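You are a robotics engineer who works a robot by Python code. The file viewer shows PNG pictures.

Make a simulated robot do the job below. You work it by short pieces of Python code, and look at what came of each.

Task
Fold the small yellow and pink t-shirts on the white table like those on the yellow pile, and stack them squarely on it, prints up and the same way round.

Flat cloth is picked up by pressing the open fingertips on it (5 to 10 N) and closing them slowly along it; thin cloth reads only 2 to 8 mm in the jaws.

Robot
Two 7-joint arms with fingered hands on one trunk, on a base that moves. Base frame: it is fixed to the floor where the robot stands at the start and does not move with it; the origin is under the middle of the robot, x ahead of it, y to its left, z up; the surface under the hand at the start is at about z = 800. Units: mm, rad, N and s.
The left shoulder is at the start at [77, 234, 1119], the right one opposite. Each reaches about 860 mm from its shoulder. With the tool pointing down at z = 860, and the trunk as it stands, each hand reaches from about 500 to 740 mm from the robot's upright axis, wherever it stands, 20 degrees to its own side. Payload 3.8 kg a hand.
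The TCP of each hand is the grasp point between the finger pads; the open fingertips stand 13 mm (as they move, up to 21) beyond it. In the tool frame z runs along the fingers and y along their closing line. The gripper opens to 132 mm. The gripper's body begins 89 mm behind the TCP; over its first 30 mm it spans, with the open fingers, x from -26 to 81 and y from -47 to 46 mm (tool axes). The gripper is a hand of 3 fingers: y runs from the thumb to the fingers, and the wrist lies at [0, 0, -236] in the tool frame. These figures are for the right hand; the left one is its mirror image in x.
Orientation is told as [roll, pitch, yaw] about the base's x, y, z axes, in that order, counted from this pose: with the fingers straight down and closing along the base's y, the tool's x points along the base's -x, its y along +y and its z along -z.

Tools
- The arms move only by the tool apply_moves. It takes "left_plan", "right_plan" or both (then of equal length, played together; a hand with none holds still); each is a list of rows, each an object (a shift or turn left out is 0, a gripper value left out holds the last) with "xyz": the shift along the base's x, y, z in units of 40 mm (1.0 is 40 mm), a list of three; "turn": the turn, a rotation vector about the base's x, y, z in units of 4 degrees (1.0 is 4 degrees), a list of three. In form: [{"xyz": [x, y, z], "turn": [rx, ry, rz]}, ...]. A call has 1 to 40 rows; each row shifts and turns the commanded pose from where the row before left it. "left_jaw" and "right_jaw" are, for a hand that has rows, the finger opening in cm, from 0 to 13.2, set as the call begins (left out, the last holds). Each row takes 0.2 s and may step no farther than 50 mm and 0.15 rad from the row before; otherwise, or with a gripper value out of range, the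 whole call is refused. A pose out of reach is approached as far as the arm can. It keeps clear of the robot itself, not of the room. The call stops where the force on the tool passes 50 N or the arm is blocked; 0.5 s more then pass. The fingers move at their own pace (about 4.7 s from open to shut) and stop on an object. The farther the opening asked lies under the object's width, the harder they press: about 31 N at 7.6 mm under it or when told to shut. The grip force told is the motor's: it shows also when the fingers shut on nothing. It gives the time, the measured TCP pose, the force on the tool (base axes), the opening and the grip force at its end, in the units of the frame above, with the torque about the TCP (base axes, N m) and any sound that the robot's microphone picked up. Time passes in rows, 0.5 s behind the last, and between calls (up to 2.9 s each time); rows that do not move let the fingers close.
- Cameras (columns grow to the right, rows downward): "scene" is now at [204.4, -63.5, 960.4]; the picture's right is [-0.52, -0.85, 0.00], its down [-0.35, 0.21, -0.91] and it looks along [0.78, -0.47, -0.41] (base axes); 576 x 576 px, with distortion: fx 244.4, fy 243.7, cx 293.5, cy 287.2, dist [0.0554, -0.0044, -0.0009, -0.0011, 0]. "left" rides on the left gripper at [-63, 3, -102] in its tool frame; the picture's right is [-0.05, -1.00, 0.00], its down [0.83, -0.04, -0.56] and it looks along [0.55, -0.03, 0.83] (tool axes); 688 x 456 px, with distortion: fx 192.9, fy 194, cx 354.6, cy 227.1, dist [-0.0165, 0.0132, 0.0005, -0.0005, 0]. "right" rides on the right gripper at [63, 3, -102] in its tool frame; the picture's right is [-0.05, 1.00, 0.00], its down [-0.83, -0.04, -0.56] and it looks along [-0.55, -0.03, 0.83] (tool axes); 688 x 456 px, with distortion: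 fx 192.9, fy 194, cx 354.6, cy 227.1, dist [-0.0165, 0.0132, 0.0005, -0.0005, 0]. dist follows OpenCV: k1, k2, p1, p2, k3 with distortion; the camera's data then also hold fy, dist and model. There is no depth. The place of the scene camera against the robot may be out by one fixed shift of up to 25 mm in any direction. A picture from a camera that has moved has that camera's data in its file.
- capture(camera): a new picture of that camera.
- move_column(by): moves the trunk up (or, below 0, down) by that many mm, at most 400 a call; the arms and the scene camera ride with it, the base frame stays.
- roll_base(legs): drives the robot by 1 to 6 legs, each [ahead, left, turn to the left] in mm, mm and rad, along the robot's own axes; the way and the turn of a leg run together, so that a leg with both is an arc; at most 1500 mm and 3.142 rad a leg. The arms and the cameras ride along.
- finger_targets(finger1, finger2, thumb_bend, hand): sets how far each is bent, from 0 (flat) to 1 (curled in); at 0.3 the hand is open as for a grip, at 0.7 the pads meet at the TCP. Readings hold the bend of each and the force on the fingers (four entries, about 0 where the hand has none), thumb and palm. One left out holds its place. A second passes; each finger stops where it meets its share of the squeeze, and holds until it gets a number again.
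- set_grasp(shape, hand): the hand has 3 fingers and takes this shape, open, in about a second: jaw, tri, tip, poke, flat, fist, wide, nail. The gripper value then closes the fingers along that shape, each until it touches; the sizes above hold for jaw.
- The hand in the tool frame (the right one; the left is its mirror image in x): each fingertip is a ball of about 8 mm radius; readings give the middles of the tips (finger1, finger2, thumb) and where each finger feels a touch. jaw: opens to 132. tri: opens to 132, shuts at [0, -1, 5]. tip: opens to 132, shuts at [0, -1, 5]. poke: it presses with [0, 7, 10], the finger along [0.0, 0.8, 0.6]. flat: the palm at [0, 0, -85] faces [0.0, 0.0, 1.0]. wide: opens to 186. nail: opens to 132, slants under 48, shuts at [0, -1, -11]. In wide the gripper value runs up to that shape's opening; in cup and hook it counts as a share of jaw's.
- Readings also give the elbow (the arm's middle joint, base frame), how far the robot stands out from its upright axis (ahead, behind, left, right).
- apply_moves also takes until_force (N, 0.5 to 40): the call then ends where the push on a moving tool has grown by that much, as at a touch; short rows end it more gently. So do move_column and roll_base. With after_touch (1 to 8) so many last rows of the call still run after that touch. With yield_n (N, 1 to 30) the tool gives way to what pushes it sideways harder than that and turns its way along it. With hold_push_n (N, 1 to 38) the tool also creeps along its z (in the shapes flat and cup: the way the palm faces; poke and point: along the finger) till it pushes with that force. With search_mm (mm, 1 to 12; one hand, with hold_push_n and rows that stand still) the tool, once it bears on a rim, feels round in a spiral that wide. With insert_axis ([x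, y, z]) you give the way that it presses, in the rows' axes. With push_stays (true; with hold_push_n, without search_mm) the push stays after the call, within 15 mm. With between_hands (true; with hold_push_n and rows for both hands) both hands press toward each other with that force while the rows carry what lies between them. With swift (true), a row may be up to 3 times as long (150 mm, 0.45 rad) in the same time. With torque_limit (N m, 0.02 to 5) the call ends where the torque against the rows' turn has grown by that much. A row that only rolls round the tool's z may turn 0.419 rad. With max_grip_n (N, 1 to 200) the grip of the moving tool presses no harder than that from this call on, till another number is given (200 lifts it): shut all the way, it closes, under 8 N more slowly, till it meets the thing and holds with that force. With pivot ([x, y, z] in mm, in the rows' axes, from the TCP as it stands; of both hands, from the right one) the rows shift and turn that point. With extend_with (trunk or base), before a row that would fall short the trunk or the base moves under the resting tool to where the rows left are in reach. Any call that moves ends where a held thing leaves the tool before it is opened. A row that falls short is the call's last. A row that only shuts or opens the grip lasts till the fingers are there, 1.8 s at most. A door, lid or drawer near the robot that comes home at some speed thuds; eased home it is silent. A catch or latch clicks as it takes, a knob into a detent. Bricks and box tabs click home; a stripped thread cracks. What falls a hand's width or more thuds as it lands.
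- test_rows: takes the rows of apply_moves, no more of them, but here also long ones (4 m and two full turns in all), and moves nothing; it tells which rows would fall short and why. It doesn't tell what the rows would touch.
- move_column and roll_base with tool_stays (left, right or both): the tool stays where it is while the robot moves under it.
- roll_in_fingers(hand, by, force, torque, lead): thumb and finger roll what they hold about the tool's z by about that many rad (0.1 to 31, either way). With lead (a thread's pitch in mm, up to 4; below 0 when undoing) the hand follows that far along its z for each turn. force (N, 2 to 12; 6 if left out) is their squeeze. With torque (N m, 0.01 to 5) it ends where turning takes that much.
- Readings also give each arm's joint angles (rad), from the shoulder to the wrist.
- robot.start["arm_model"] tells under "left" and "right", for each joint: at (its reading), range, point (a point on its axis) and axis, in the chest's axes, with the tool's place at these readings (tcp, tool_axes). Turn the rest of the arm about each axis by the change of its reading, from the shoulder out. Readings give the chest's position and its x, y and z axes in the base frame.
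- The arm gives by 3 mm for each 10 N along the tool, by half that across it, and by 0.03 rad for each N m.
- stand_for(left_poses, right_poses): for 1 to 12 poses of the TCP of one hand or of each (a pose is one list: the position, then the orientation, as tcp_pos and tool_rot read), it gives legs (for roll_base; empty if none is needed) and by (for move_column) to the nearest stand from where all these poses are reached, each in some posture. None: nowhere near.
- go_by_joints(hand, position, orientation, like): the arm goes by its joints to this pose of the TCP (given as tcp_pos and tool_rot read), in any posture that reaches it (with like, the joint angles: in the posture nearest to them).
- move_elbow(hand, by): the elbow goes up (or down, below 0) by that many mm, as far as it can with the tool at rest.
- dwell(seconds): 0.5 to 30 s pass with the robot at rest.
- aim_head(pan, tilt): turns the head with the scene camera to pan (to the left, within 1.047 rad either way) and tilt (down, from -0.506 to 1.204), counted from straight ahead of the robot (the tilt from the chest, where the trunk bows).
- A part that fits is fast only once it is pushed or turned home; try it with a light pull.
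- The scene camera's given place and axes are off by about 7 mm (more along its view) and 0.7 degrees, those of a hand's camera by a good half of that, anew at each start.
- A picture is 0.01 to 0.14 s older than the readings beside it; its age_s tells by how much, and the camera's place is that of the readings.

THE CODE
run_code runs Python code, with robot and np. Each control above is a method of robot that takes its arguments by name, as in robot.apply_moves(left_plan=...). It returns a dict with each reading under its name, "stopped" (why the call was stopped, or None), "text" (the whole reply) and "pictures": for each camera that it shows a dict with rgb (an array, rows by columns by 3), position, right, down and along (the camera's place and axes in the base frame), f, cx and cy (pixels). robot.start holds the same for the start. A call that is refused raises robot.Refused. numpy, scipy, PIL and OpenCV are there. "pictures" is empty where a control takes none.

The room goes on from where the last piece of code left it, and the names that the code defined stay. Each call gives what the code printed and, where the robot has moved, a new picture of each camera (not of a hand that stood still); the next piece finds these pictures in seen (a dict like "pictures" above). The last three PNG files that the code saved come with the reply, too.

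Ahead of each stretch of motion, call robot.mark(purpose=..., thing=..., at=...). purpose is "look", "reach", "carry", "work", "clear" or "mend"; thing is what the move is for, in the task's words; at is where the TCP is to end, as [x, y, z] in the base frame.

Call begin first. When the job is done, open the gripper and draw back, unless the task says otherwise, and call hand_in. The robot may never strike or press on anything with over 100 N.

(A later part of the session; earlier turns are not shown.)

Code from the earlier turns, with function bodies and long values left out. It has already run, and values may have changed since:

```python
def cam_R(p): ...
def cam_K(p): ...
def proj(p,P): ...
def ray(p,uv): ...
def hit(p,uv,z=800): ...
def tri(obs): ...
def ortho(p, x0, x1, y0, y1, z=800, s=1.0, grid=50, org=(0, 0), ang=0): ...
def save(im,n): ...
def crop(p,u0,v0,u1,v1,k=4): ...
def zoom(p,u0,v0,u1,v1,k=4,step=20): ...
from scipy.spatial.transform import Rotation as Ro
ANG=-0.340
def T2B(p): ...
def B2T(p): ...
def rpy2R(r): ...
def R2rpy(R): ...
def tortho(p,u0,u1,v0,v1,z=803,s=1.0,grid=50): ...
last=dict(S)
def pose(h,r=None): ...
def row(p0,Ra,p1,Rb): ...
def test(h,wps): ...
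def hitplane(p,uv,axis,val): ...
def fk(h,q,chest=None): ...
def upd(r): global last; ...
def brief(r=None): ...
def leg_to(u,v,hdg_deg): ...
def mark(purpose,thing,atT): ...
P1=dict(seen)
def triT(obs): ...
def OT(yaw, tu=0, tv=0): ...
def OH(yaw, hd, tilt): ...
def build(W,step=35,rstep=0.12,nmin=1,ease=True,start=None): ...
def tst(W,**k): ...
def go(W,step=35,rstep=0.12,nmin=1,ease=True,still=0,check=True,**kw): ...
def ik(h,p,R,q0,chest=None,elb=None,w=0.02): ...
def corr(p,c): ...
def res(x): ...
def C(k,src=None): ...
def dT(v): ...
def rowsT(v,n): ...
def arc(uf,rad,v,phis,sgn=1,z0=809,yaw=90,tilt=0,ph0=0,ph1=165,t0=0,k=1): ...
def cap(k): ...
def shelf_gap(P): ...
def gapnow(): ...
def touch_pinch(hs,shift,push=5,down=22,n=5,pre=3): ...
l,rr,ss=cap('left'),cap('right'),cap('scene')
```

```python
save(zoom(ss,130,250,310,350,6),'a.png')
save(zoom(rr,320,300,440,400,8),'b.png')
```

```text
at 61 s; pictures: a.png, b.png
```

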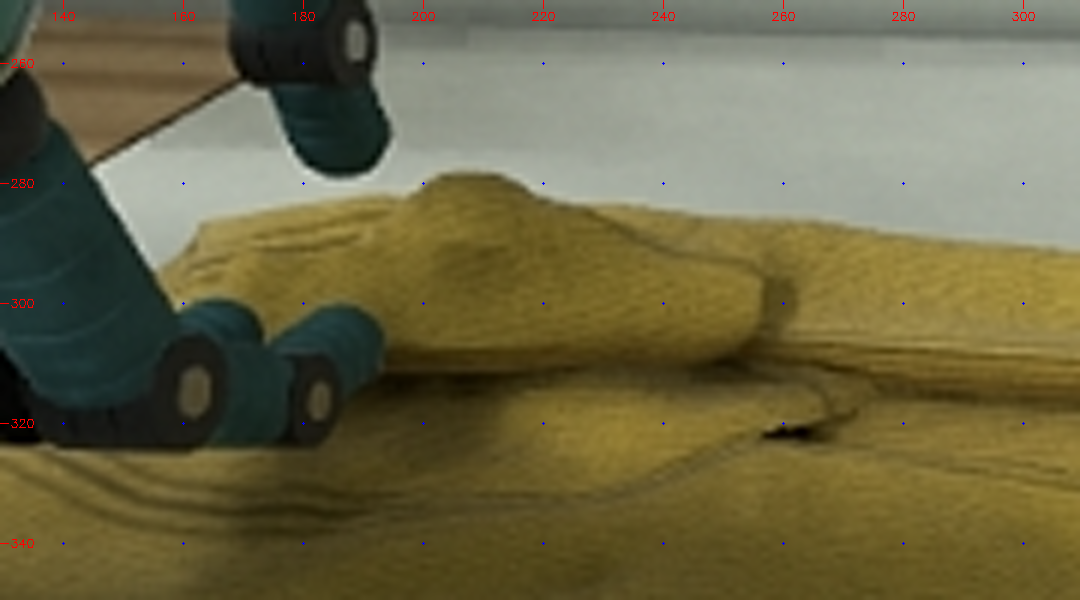

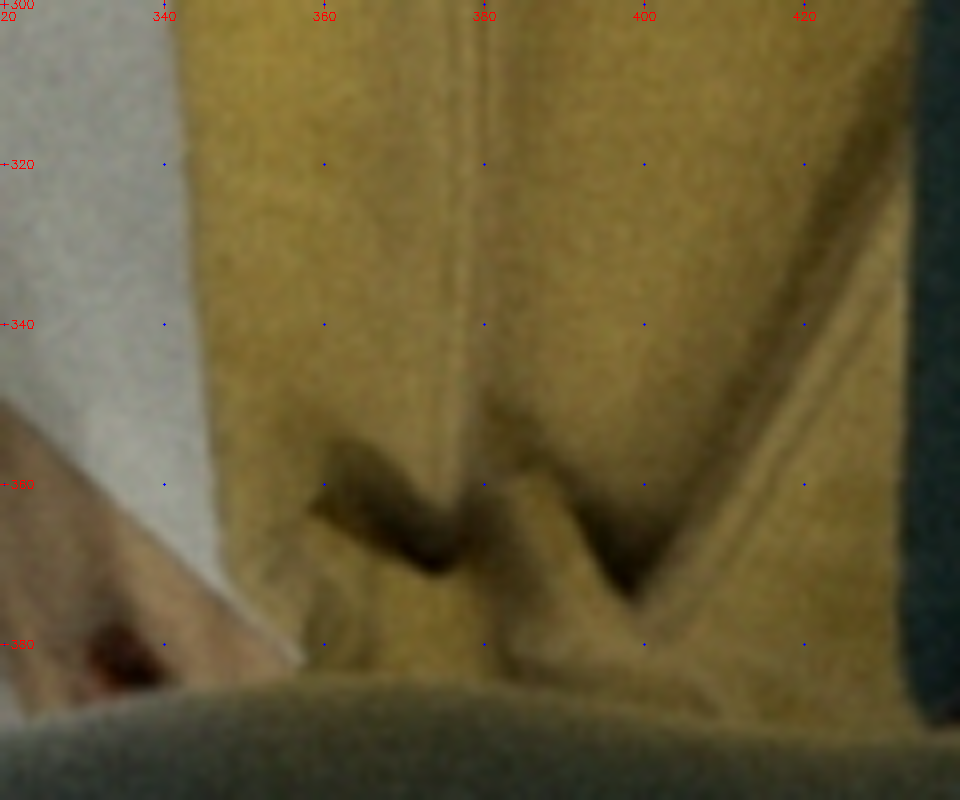

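```python
def chest_at(u,v,hd):
    Rz=Ro.from_euler('z',ANG+np.radians(hd)).as_matrix()
    return T2B([u,v,0])+Rz@np.array([30.7,0,1107.7]),Rz@Ro.from_euler('y',0.4007).as_matrix()
def segd(A,B):
    return np.min(np.linalg.norm(A[:,None]-B[None],axis=2))
def armpts(P,tcp):
    return np.vstack([np.linspace(P[1],P[3],8),np.linspace(P[3],P[5],12),np.linspace(P[5],P[5]+(tcp-P[5])*.55,4)])
def sim(steps,q=None,elbdz=0):
    q=q or {h:np.array(last[h+'_joint angles']) for h in('left','right')}
    q=dict(q)
    for base,L,Rr in steps:
        ch=chest_at(*base);A={};s=str(base)
        for h,w in(('left',L),('right',Rr)):
            if w is None: continue
            wz=(T2B(w[0])-236*w[1][:,2])[2]
            q[h],e,er,P=ik(h,T2B(w[0]),w[1],q[h],ch,elb=(wz+1119)/2+elbdz,w=0.01);A[h]=armpts(P,T2B(w[0]))
            s+=f'\n   {h} {np.round(w[0])} e={e:.0f},{er:.2f} q={np.round(q[h],2)} elb={np.round(B2T(P[3]))}'+(f' shelf={shelf_gap(P):.0f}' if h=='left' else '')
        if len(A)==2: s+=f'  arms={segd(A["left"],A["right"]):.0f}'
        print(s)
    return q
qs={'left':np.array([1.8,.8,-1.3,1.2,-1.5,1.5,-.3]),'right':np.array([1.8,1.1,-1.4,2.1,1.5,-1.4,-.3])}
sim([((287,-150,0),([813,-272,816],OT(0,-4)),([682,-272,816],OT(0,4))),
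((287,-150,0),([813,-90,1010],OT(0,-10,-15)),([682,-90,1010],OT(0,10,-15))),
((287,-40,0),([813,20,990],OT(0,-10,-20)),([682,20,990],OT(0,10,-20))),
((287,-40,0),([820,100,840],OT(0,-10,-30)),([690,100,840],OT(0,10,-30))),
((287,-40,0),([815,-50,830],OT(0,-4)),([685,-50,830],OT(0,4))),
((270,-100,0),([700,-100,1080],OT(45,0)),([610,-190,1080],OT(45,0))),
((270,-110,-30),([700,-450,1060],OT(90,10,-8)),([700,-580,1060],OT(90,10,8))),
((270,-110,-30),([510,-455,860],OT(90,30,-8)),([510,-585,860],OT(90,30,8))),
],qs);
```

```text
(287, -150, 0)
   left [ 813 -272  816] e=0,0.00 q=[ 1.93  0.15 -1.37  0.84 -1.53  1.49 -0.48] elb=[ 668.  -23. 1085.] shelf=239
   right [ 682 -272  816] e=0,0.00 q=[ 1.63  1.04 -1.3   2.22  1.34 -1.47 -0.01] elb=[ 630. -567. 1085.]  arms=138
(287, -150, 0)
   left [ 813  -90 1010] e=0,0.00 q=[ 2.01  0.88 -1.19  1.38 -1.14  1.63 -0.57] elb=[ 663.  194. 1177.] shelf=77
   right [ 682  -90 1010] e=0,0.00 q=[ 2.16  0.37 -1.14  1.65  1.65 -2.01  0.18] elb=[ 675. -322. 1186.]  arms=163
(287, -40, 0)
   left [813  20 990] e=0,0.00 q=[ 1.95  0.93 -1.2   1.43 -1.11  1.52 -0.61] elb=[ 658.  322. 1164.] shelf=7
   right [682  20 990] e=0,0.00 q=[ 2.18  0.32 -1.23  1.6   1.65 -2.01  0.17] elb=[ 672. -196. 1185.]  arms=160
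(287, -40, 0)
   left [820 100 840] e=0,0.00 q=[ 1.57  1.08 -1.2   1.46 -1.11  1.25 -0.96] elb=[ 619.  392. 1080.] shelf=51
   right [690 100 840] e=0,0.00 q=[ 2.   -0.16 -1.39  0.98  1.33 -1.97 -0.04] elb=[ 618.  -77. 1080.]  arms=124
(287, -40, 0)
   left [815 -50 830] e=0,0.00 q=[ 1.85  0.53 -1.34  1.3  -1.55  1.51 -0.41] elb=[ 686.  210. 1092.] shelf=62
   right [685 -50 830] e=0,0.00 q=[ 1.8   0.7  -1.36  2.01  1.4  -1.5   0.14] elb=[ 679. -348. 1092.]  arms=142
(270, -100, 0)
   left [ 700 -100 1080] e=0,0.00 q=[ 2.17  0.71 -1.04  1.64 -1.26  1.88  0.72] elb=[ 652.  178. 1218.] shelf=117
   right [ 610 -190 1080] e=0,0.00 q=[ 2.1   1.   -0.9   2.11  2.08 -1.86 -0.65] elb=[ 623. -472. 1217.]  arms=127
(270, -110, -30)
   left [ 700 -450 1060] e=0,0.00 q=[ 2.2   0.45 -1.11  1.23 -1.62  1.75  1.78] elb=[ 703. -134. 1205.] shelf=300
   right [ 700 -580 1060] e=0,0.00 q=[ 2.07  1.08 -1.21  1.24  1.86 -1.65 -2.98] elb=[ 373. -623. 1205.]  arms=159
(270, -110, -30)
   left [ 510 -455  860] e=0,0.00 q=[ 2.   -0.02 -1.39  1.55 -2.07  1.82  2.48] elb=[ 614. -225. 1091.] shelf=338
   right [ 510 -585  860] e=0,0.00 q=[ 0.4   1.58 -0.1   2.21  1.51 -0.94 -2.92] elb=[  97. -656. 1091.]  arms=158
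at 61 s; pictures: none, as the robot has not moved
```

```python
mark('work','yellow t-shirt, brush the sleeve flat',[842,14,832])
go({'left':[([768,34,878],OT(90,26)),([815,20,880],OT(90,10)),([842,14,860],OT(90,0)),([843,14,834],OT(90,0))],'right':[([780,-275,868],OT(80,26)),([730,-280,900],OT(45,12)),([695,-285,910],OT(15,5)),([684,-285,905],OT(0,4))]},step=25,left_jaw=0.3,right_jaw=3.6);print(gapnow())
l,rr,ss=cap('left'),cap('right'),cap('scene')
save(crop(l,220,60,460,380,4),'b.png')
save(tortho(rr,620,900,-330,0,z=808,s=3,grid=20),'a.png')
```

```text
t 65.1 stopped None
left T [843.1  13.9 833.5] rpyT [-0.2 -0.1 90.2] F [ 0.3 -0.1  0. ] gap 2.7 grip 0.0 elb [ 650.  238. 1030.] q [ 1.5   0.8  -0.9   1.52 -1.85  1.74  0.96]
right T [ 683.  -285.5  904.7] rpyT [-0.3 -4.  -0.4] F [-0.3 -0.3  0.2] gap 36.0 grip 0.2 elb [ 604. -576. 1153.] q [ 1.81  1.23 -1.24  2.28  1.61 -1.52 -0.1 ]
base T [ 287. -128.] hdgT -0.2
86
at 65 s; pictures: scene, right, left, b.png, a.png
```

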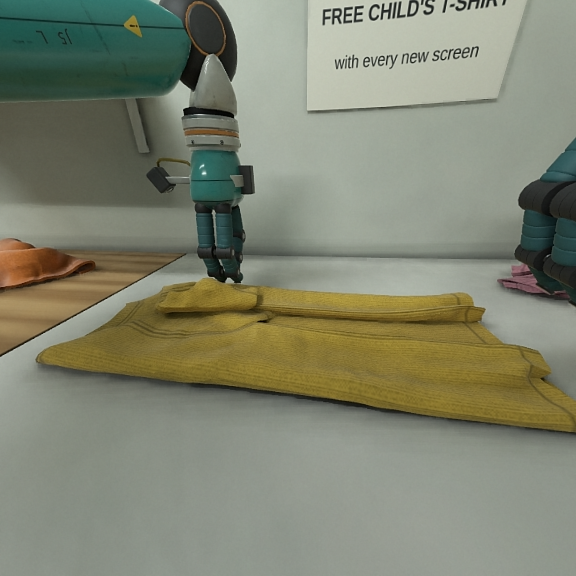

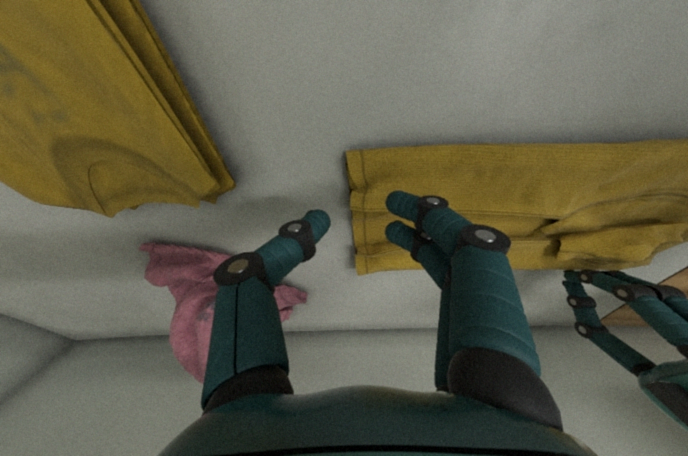

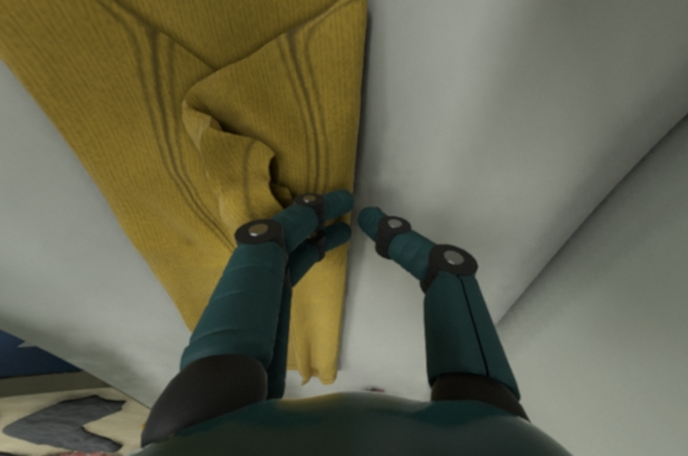

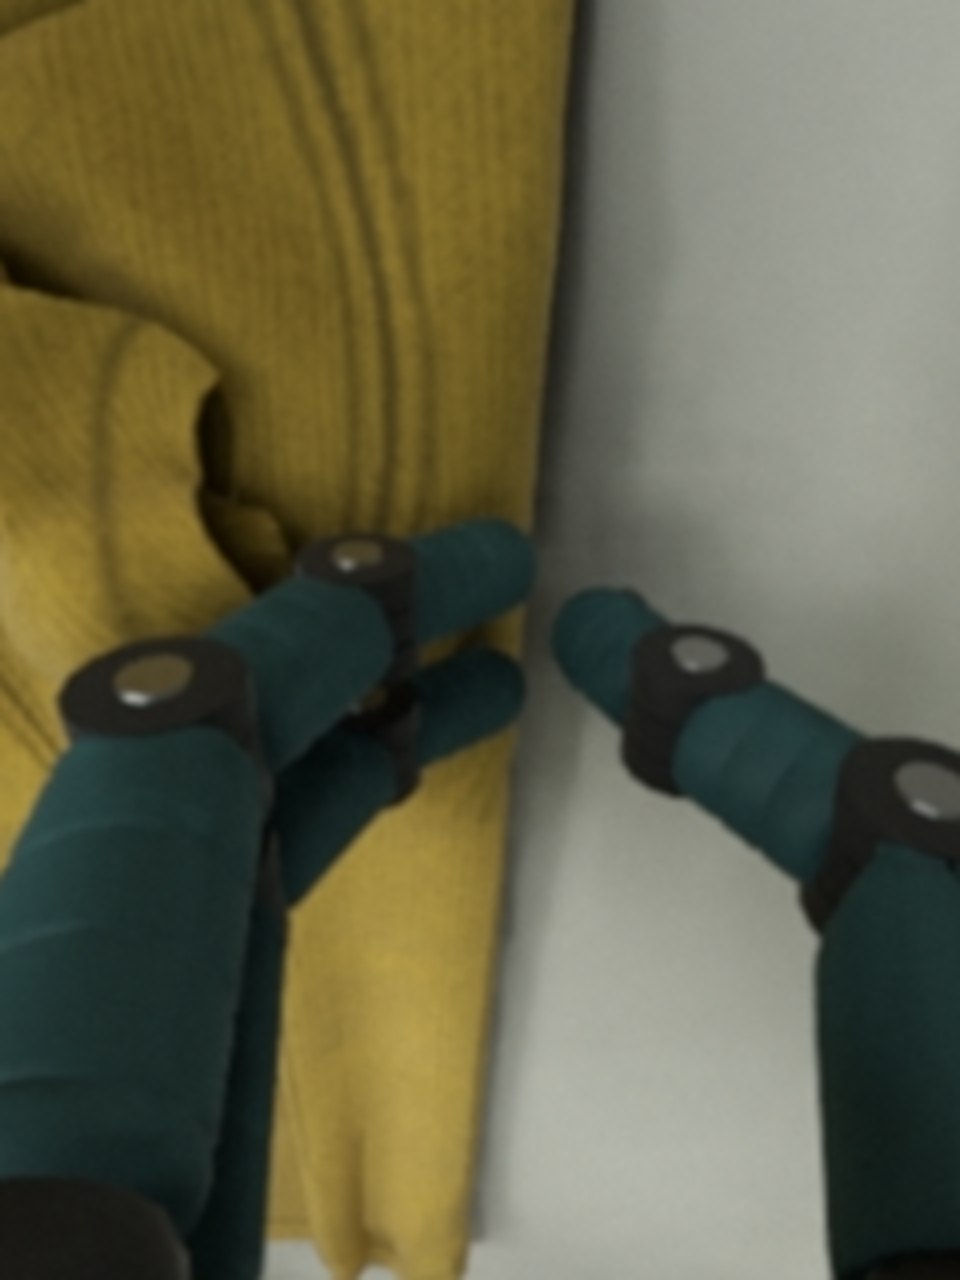

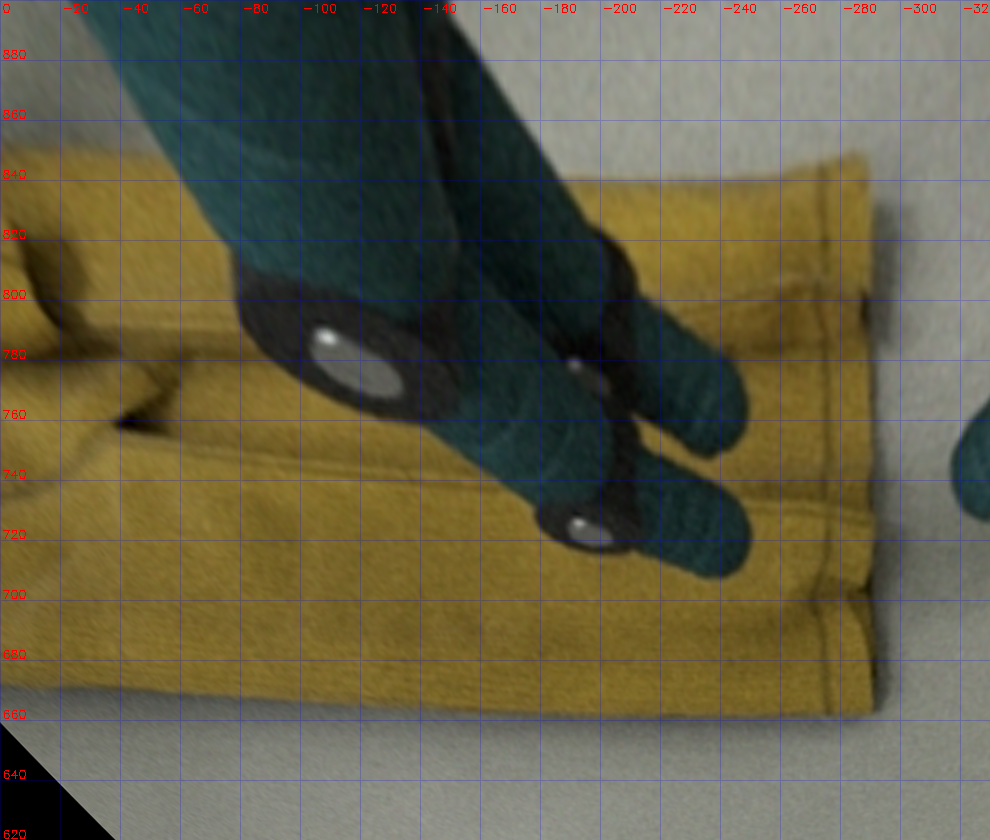

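```python
go({'left':[([828,24,834],OT(90,-22)),([790,26,835],OT(90,-26)),([745,26,836],OT(90,-26)),([700,26,836],OT(90,-20))]},step=14);print(gapnow())
l,rr,ss=cap('left'),cap('right'),cap('scene')
save(crop(l,220,20,500,380,3),'b.png')
```

```text
t 68.6 stopped None
left T [700.   26.2 836.6] rpyT [20.4 -0.1 89.7] F [ 1.  -0.3  0.3] gap 2.9 grip 0.2 elb [ 635.  284. 1081.] q [ 1.61  1.01 -1.21  1.81 -1.35  1.65  1.15]
right T [ 683.8 -285.5  904.7] rpyT [-0.2 -4.  -0.2] F [0.2 0.4 0.2] gap 36.0 grip 0.0 elb [ 604. -576. 1153.] q [ 1.81  1.23 -1.24  2.27  1.61 -1.51 -0.11]
base T [ 287. -128.] hdgT -0.2
77
at 70 s; pictures: scene, left, b.png
```

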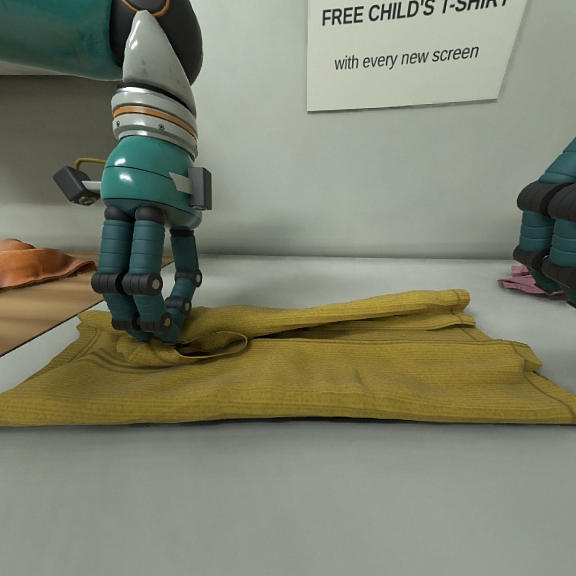

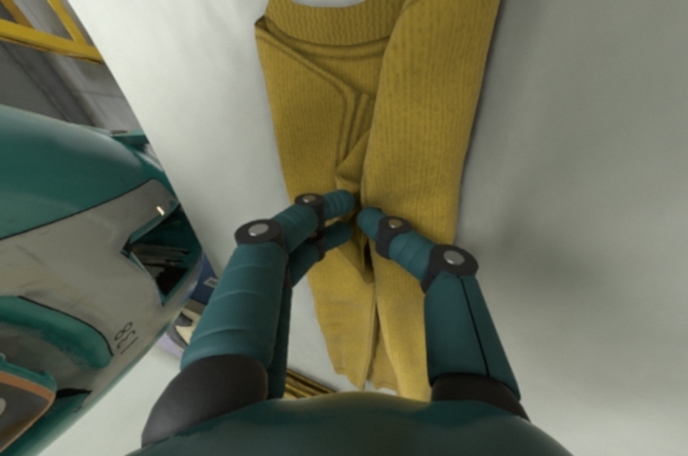

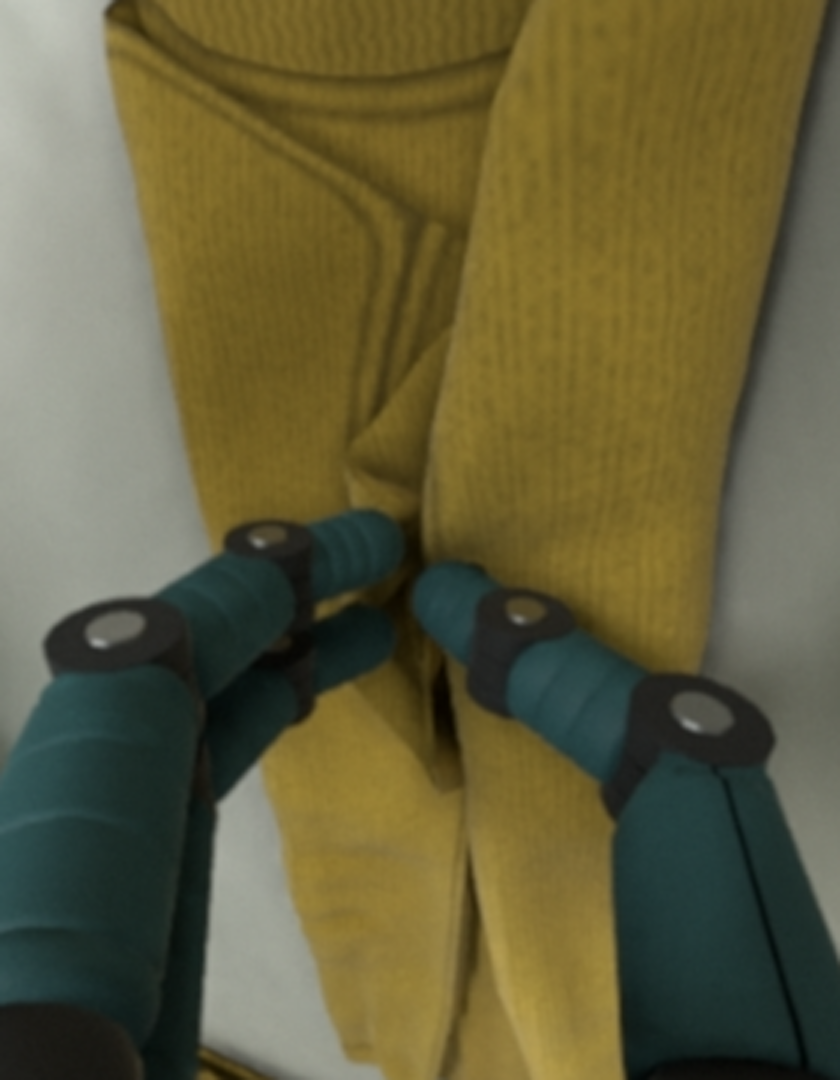

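```python
save(tortho(l,560,900,-330,200,z=808,s=2,grid=20),'a.png')
save(tortho(rr,560,900,-330,200,z=808,s=2,grid=20),'b.png')
save(crop(ss,0,270,576,450,2),'c.png')
```

```text
at 70 s; pictures: a.png, b.png, c.png
```

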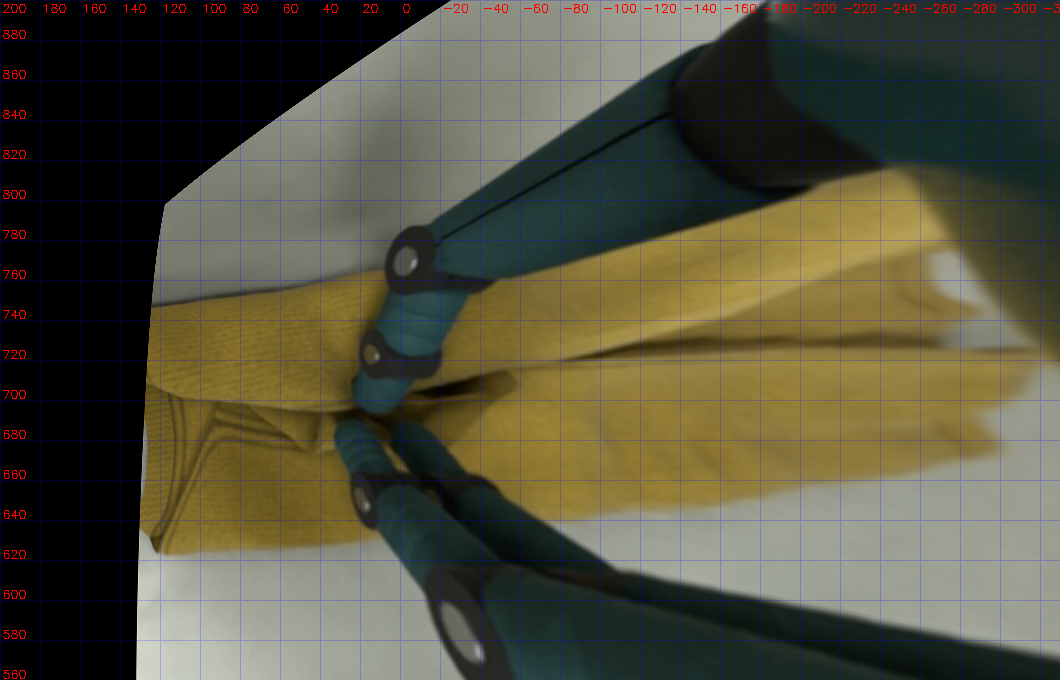

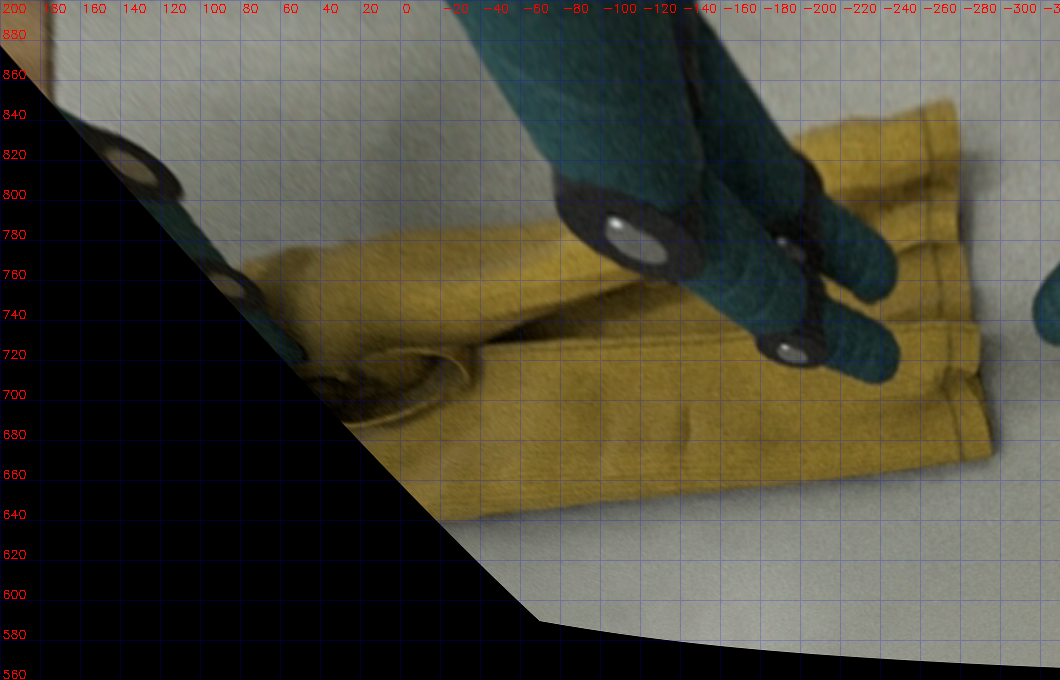

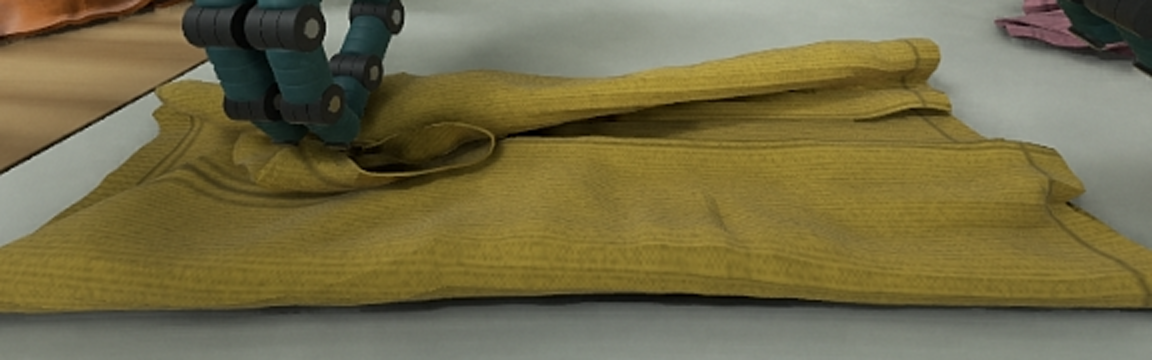

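```python
mark('mend','yellow t-shirt, rolled far edge',[726,70,830])
go({'left':[([700,30,862],OT(90,-14)),([712,55,872],OT(90,-5)),([722,68,862],OT(90,0))]},step=12,nmin=12,left_jaw=7);print(gapnow(),last['left_fingertips'])
l,rr,ss=cap('left'),cap('right'),cap('scene')
save(tortho(l,580,840,-120,180,z=815,s=3.5,grid=20),'a.png')
save(crop(ss,0,270,400,450,3),'c.png')
```

```text
t 73.7 stopped None
left T [722.3  67.7 861.7] rpyT [-0.3  0.3 90.1] F [ 0.3 -0.1 -0.1] gap 69.1 grip 0.1 elb [ 592.  339. 1112.] q [ 1.6   1.25 -1.15  2.1  -1.59  1.52  1.23]
right T [ 683.7 -285.4  904.7] rpyT [-0.2 -4.  -0.2] F [0.4 0.3 0.3] gap 36.0 grip 0.0 elb [ 604. -576. 1153.] q [ 1.81  1.23 -1.24  2.27  1.61 -1.51 -0.11]
base T [ 287. -128.] hdgT -0.2
92 [[-11.7, 43.7, 4.5], [12.0, 42.1, 4.8], [-0.1, -43.9, 4.1]]
at 74 s; pictures: scene, left, a.png, c.png
```

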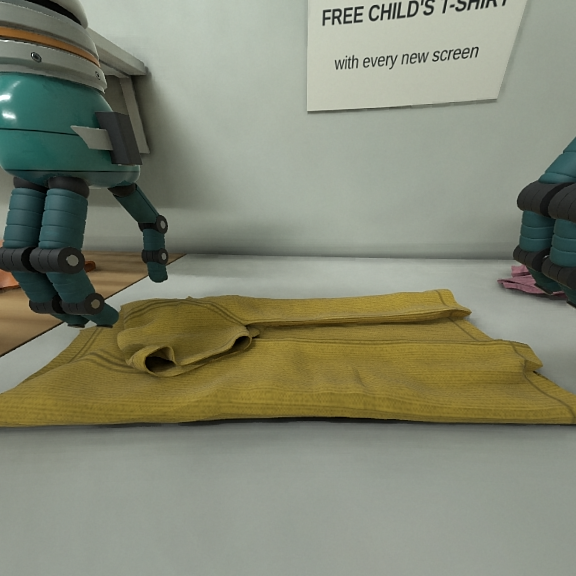

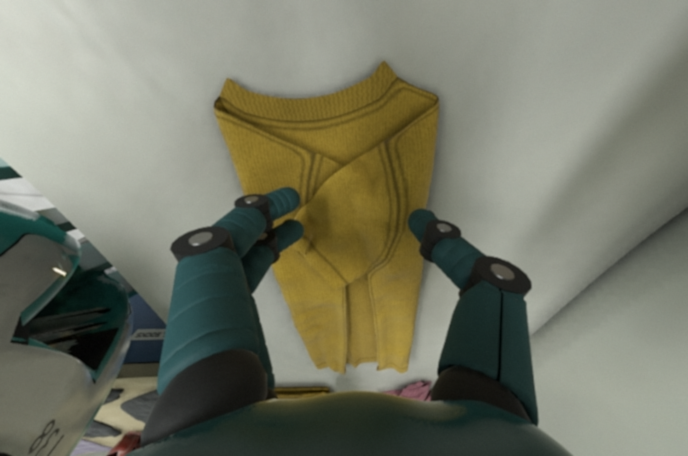

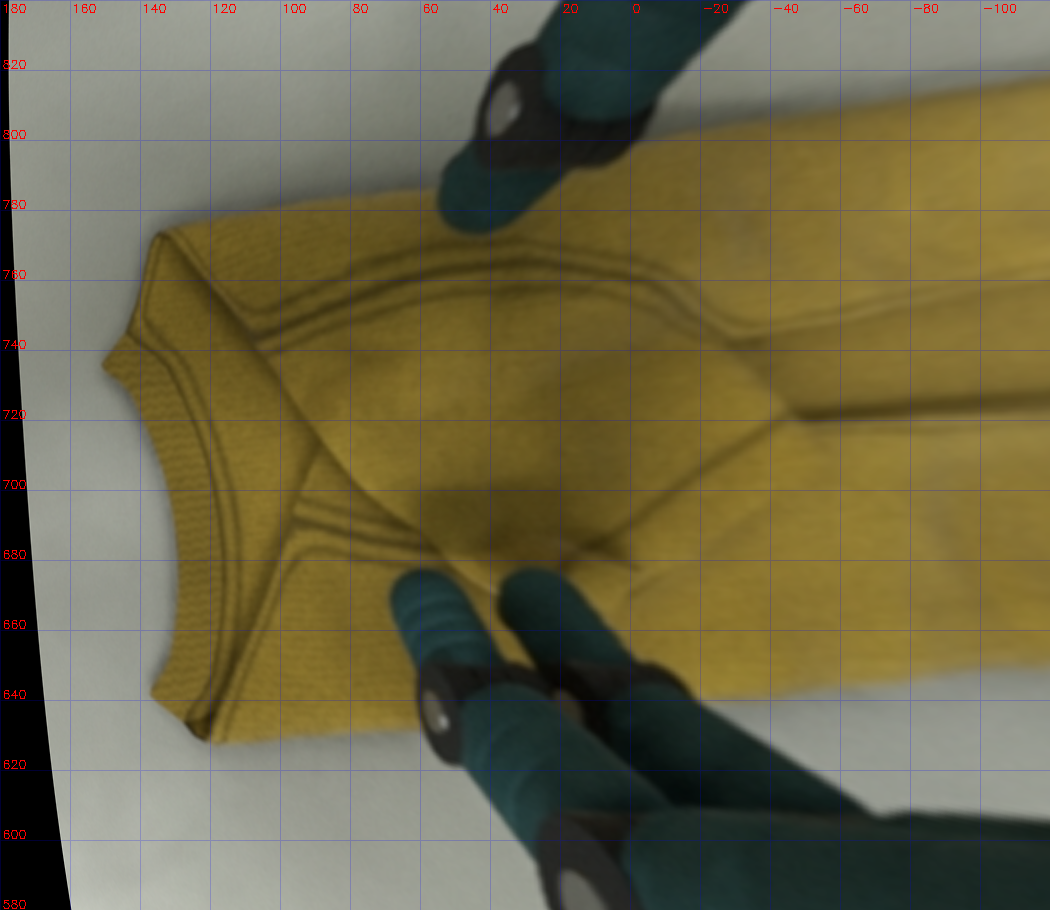

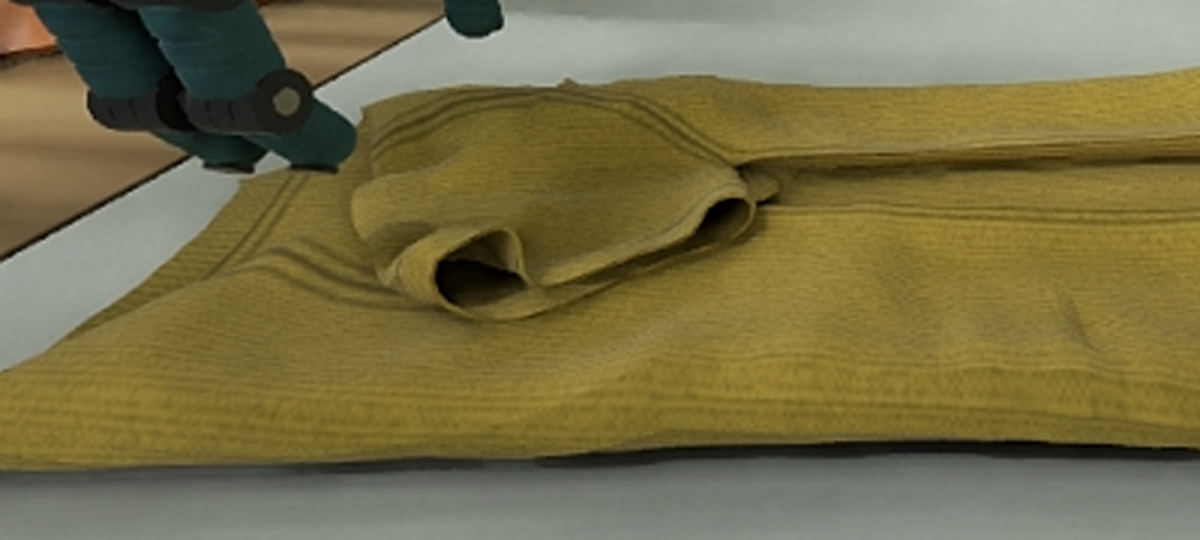

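```python
mark('reach','yellow t-shirt, far hem corner',[815,-255,820])
go({'left':[([735,30,905],OT(75,0)),([790,-120,925],OT(35,-4)),([818,-240,905],OT(7,-5))],'right':[([684,-285,905],OT(1,4)),([683,-283,905],OT(4,4)),([684,-280,900],OT(7,4))]},step=35,left_jaw=3.6)
l,rr,ss=cap('left'),cap('right'),cap('scene')
save(tortho(l,580,880,-330,180,z=808,s=2.2,grid=20),'a.png')
save(tortho(rr,580,880,-330,180,z=808,s=2.2,grid=20),'b.png')
save(tortho(ss,580,880,-330,180,z=806,s=2.2,grid=20),'c.png')
```

```text
t 76.9 stopped None
left T [ 817.5 -240.1  904.6] rpyT [0.6 5.1 7.1] F [ 0.3 -0.1 -0.1] gap 35.4 grip 0.1 elb [ 673.    8. 1123.] q [ 2.01  0.21 -1.21  0.86 -1.54  1.68 -0.36]
right T [ 684.4 -280.1  899.8] rpyT [-0.6 -3.9  7.2] F [-0.   0.1  0.1] gap 36.0 grip 0.0 elb [ 608. -572. 1150.] q [ 1.8   1.21 -1.24  2.27  1.59 -1.51 -0.22]
base T [ 287. -128.] hdgT -0.2
at 77 s; pictures: scene, right, left, a.png, b.png, c.png
```

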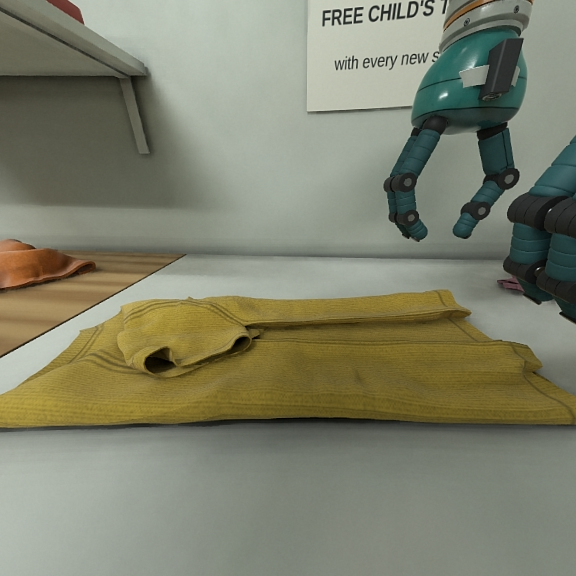

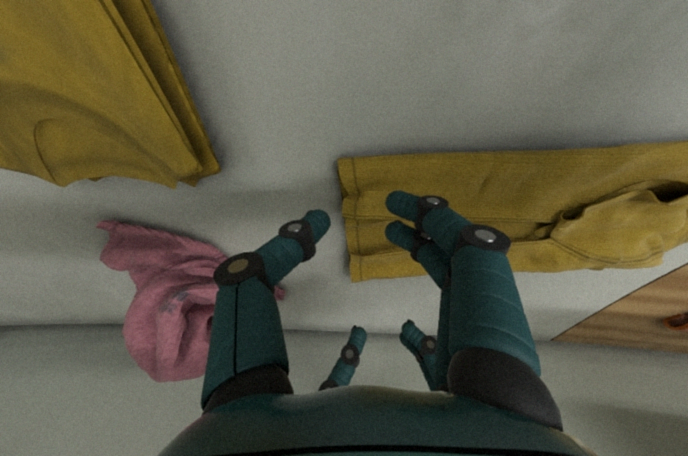

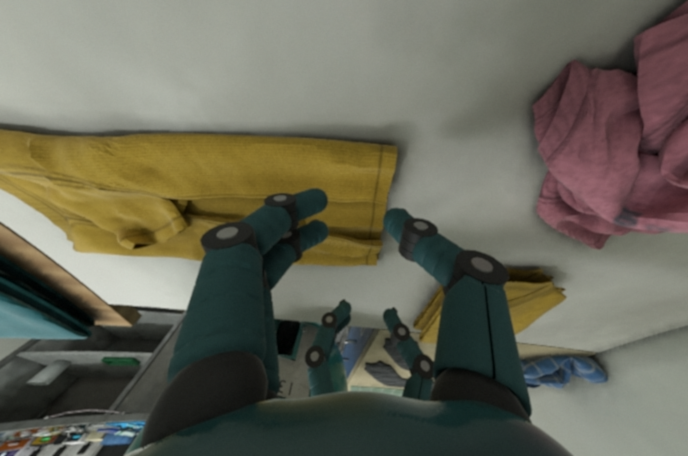

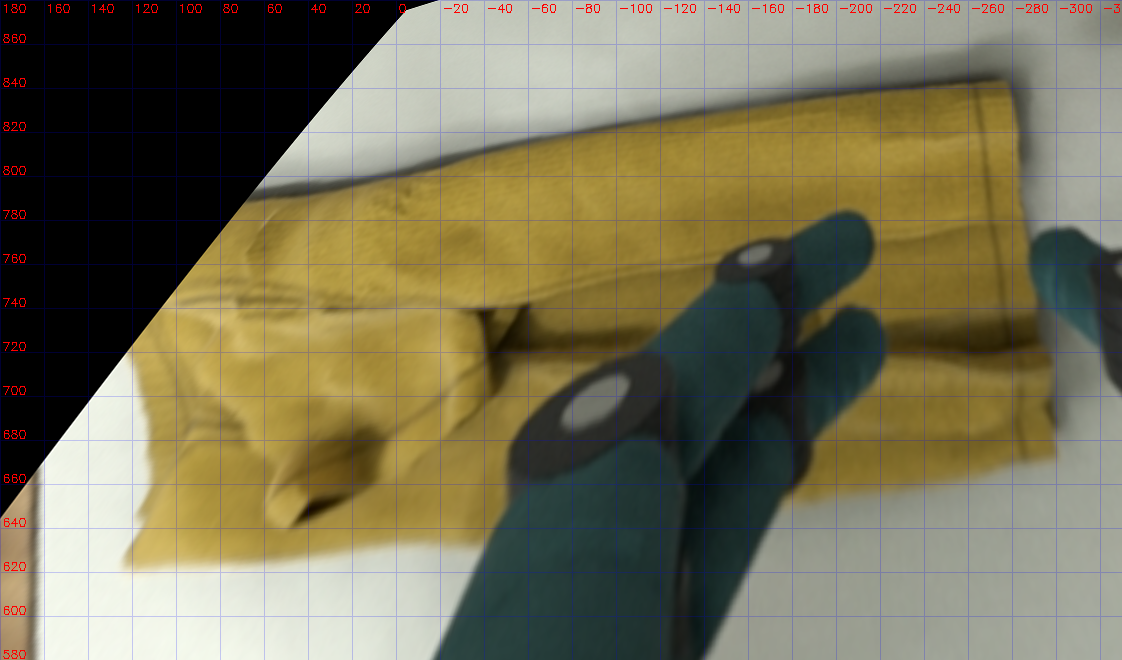

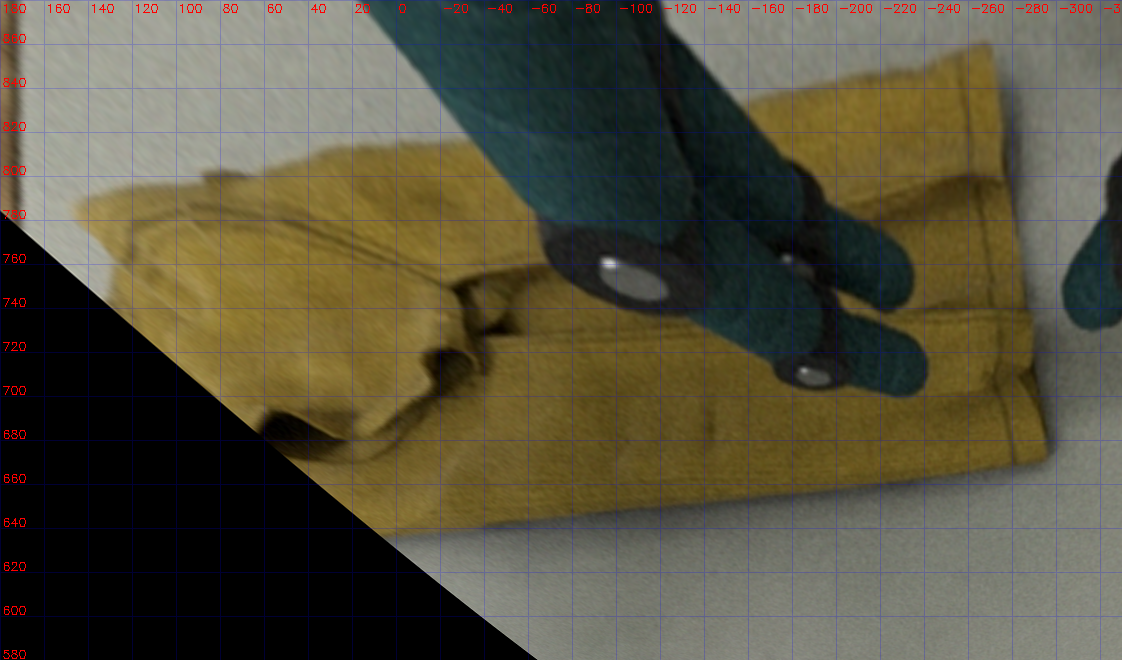

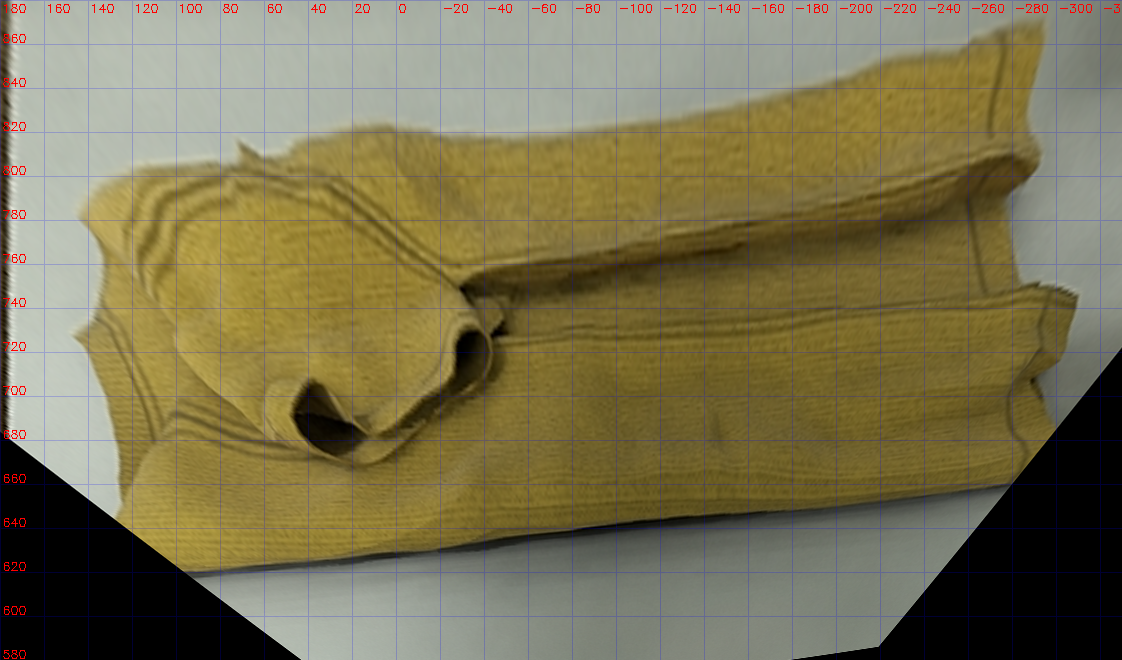

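```python
PP=dict(seen)
save(zoom(rr,0,0,260,220,4),'a.png')
save(tortho(C('right',P1),460,740,-640,-400,z=830,s=3.5,grid=20),'b.png')
save(tortho(rr,560,740,-640,-400,z=828,s=3.5,grid=20),'c.png')
```

```text
at 77 s; pictures: a.png, b.png, c.png
```

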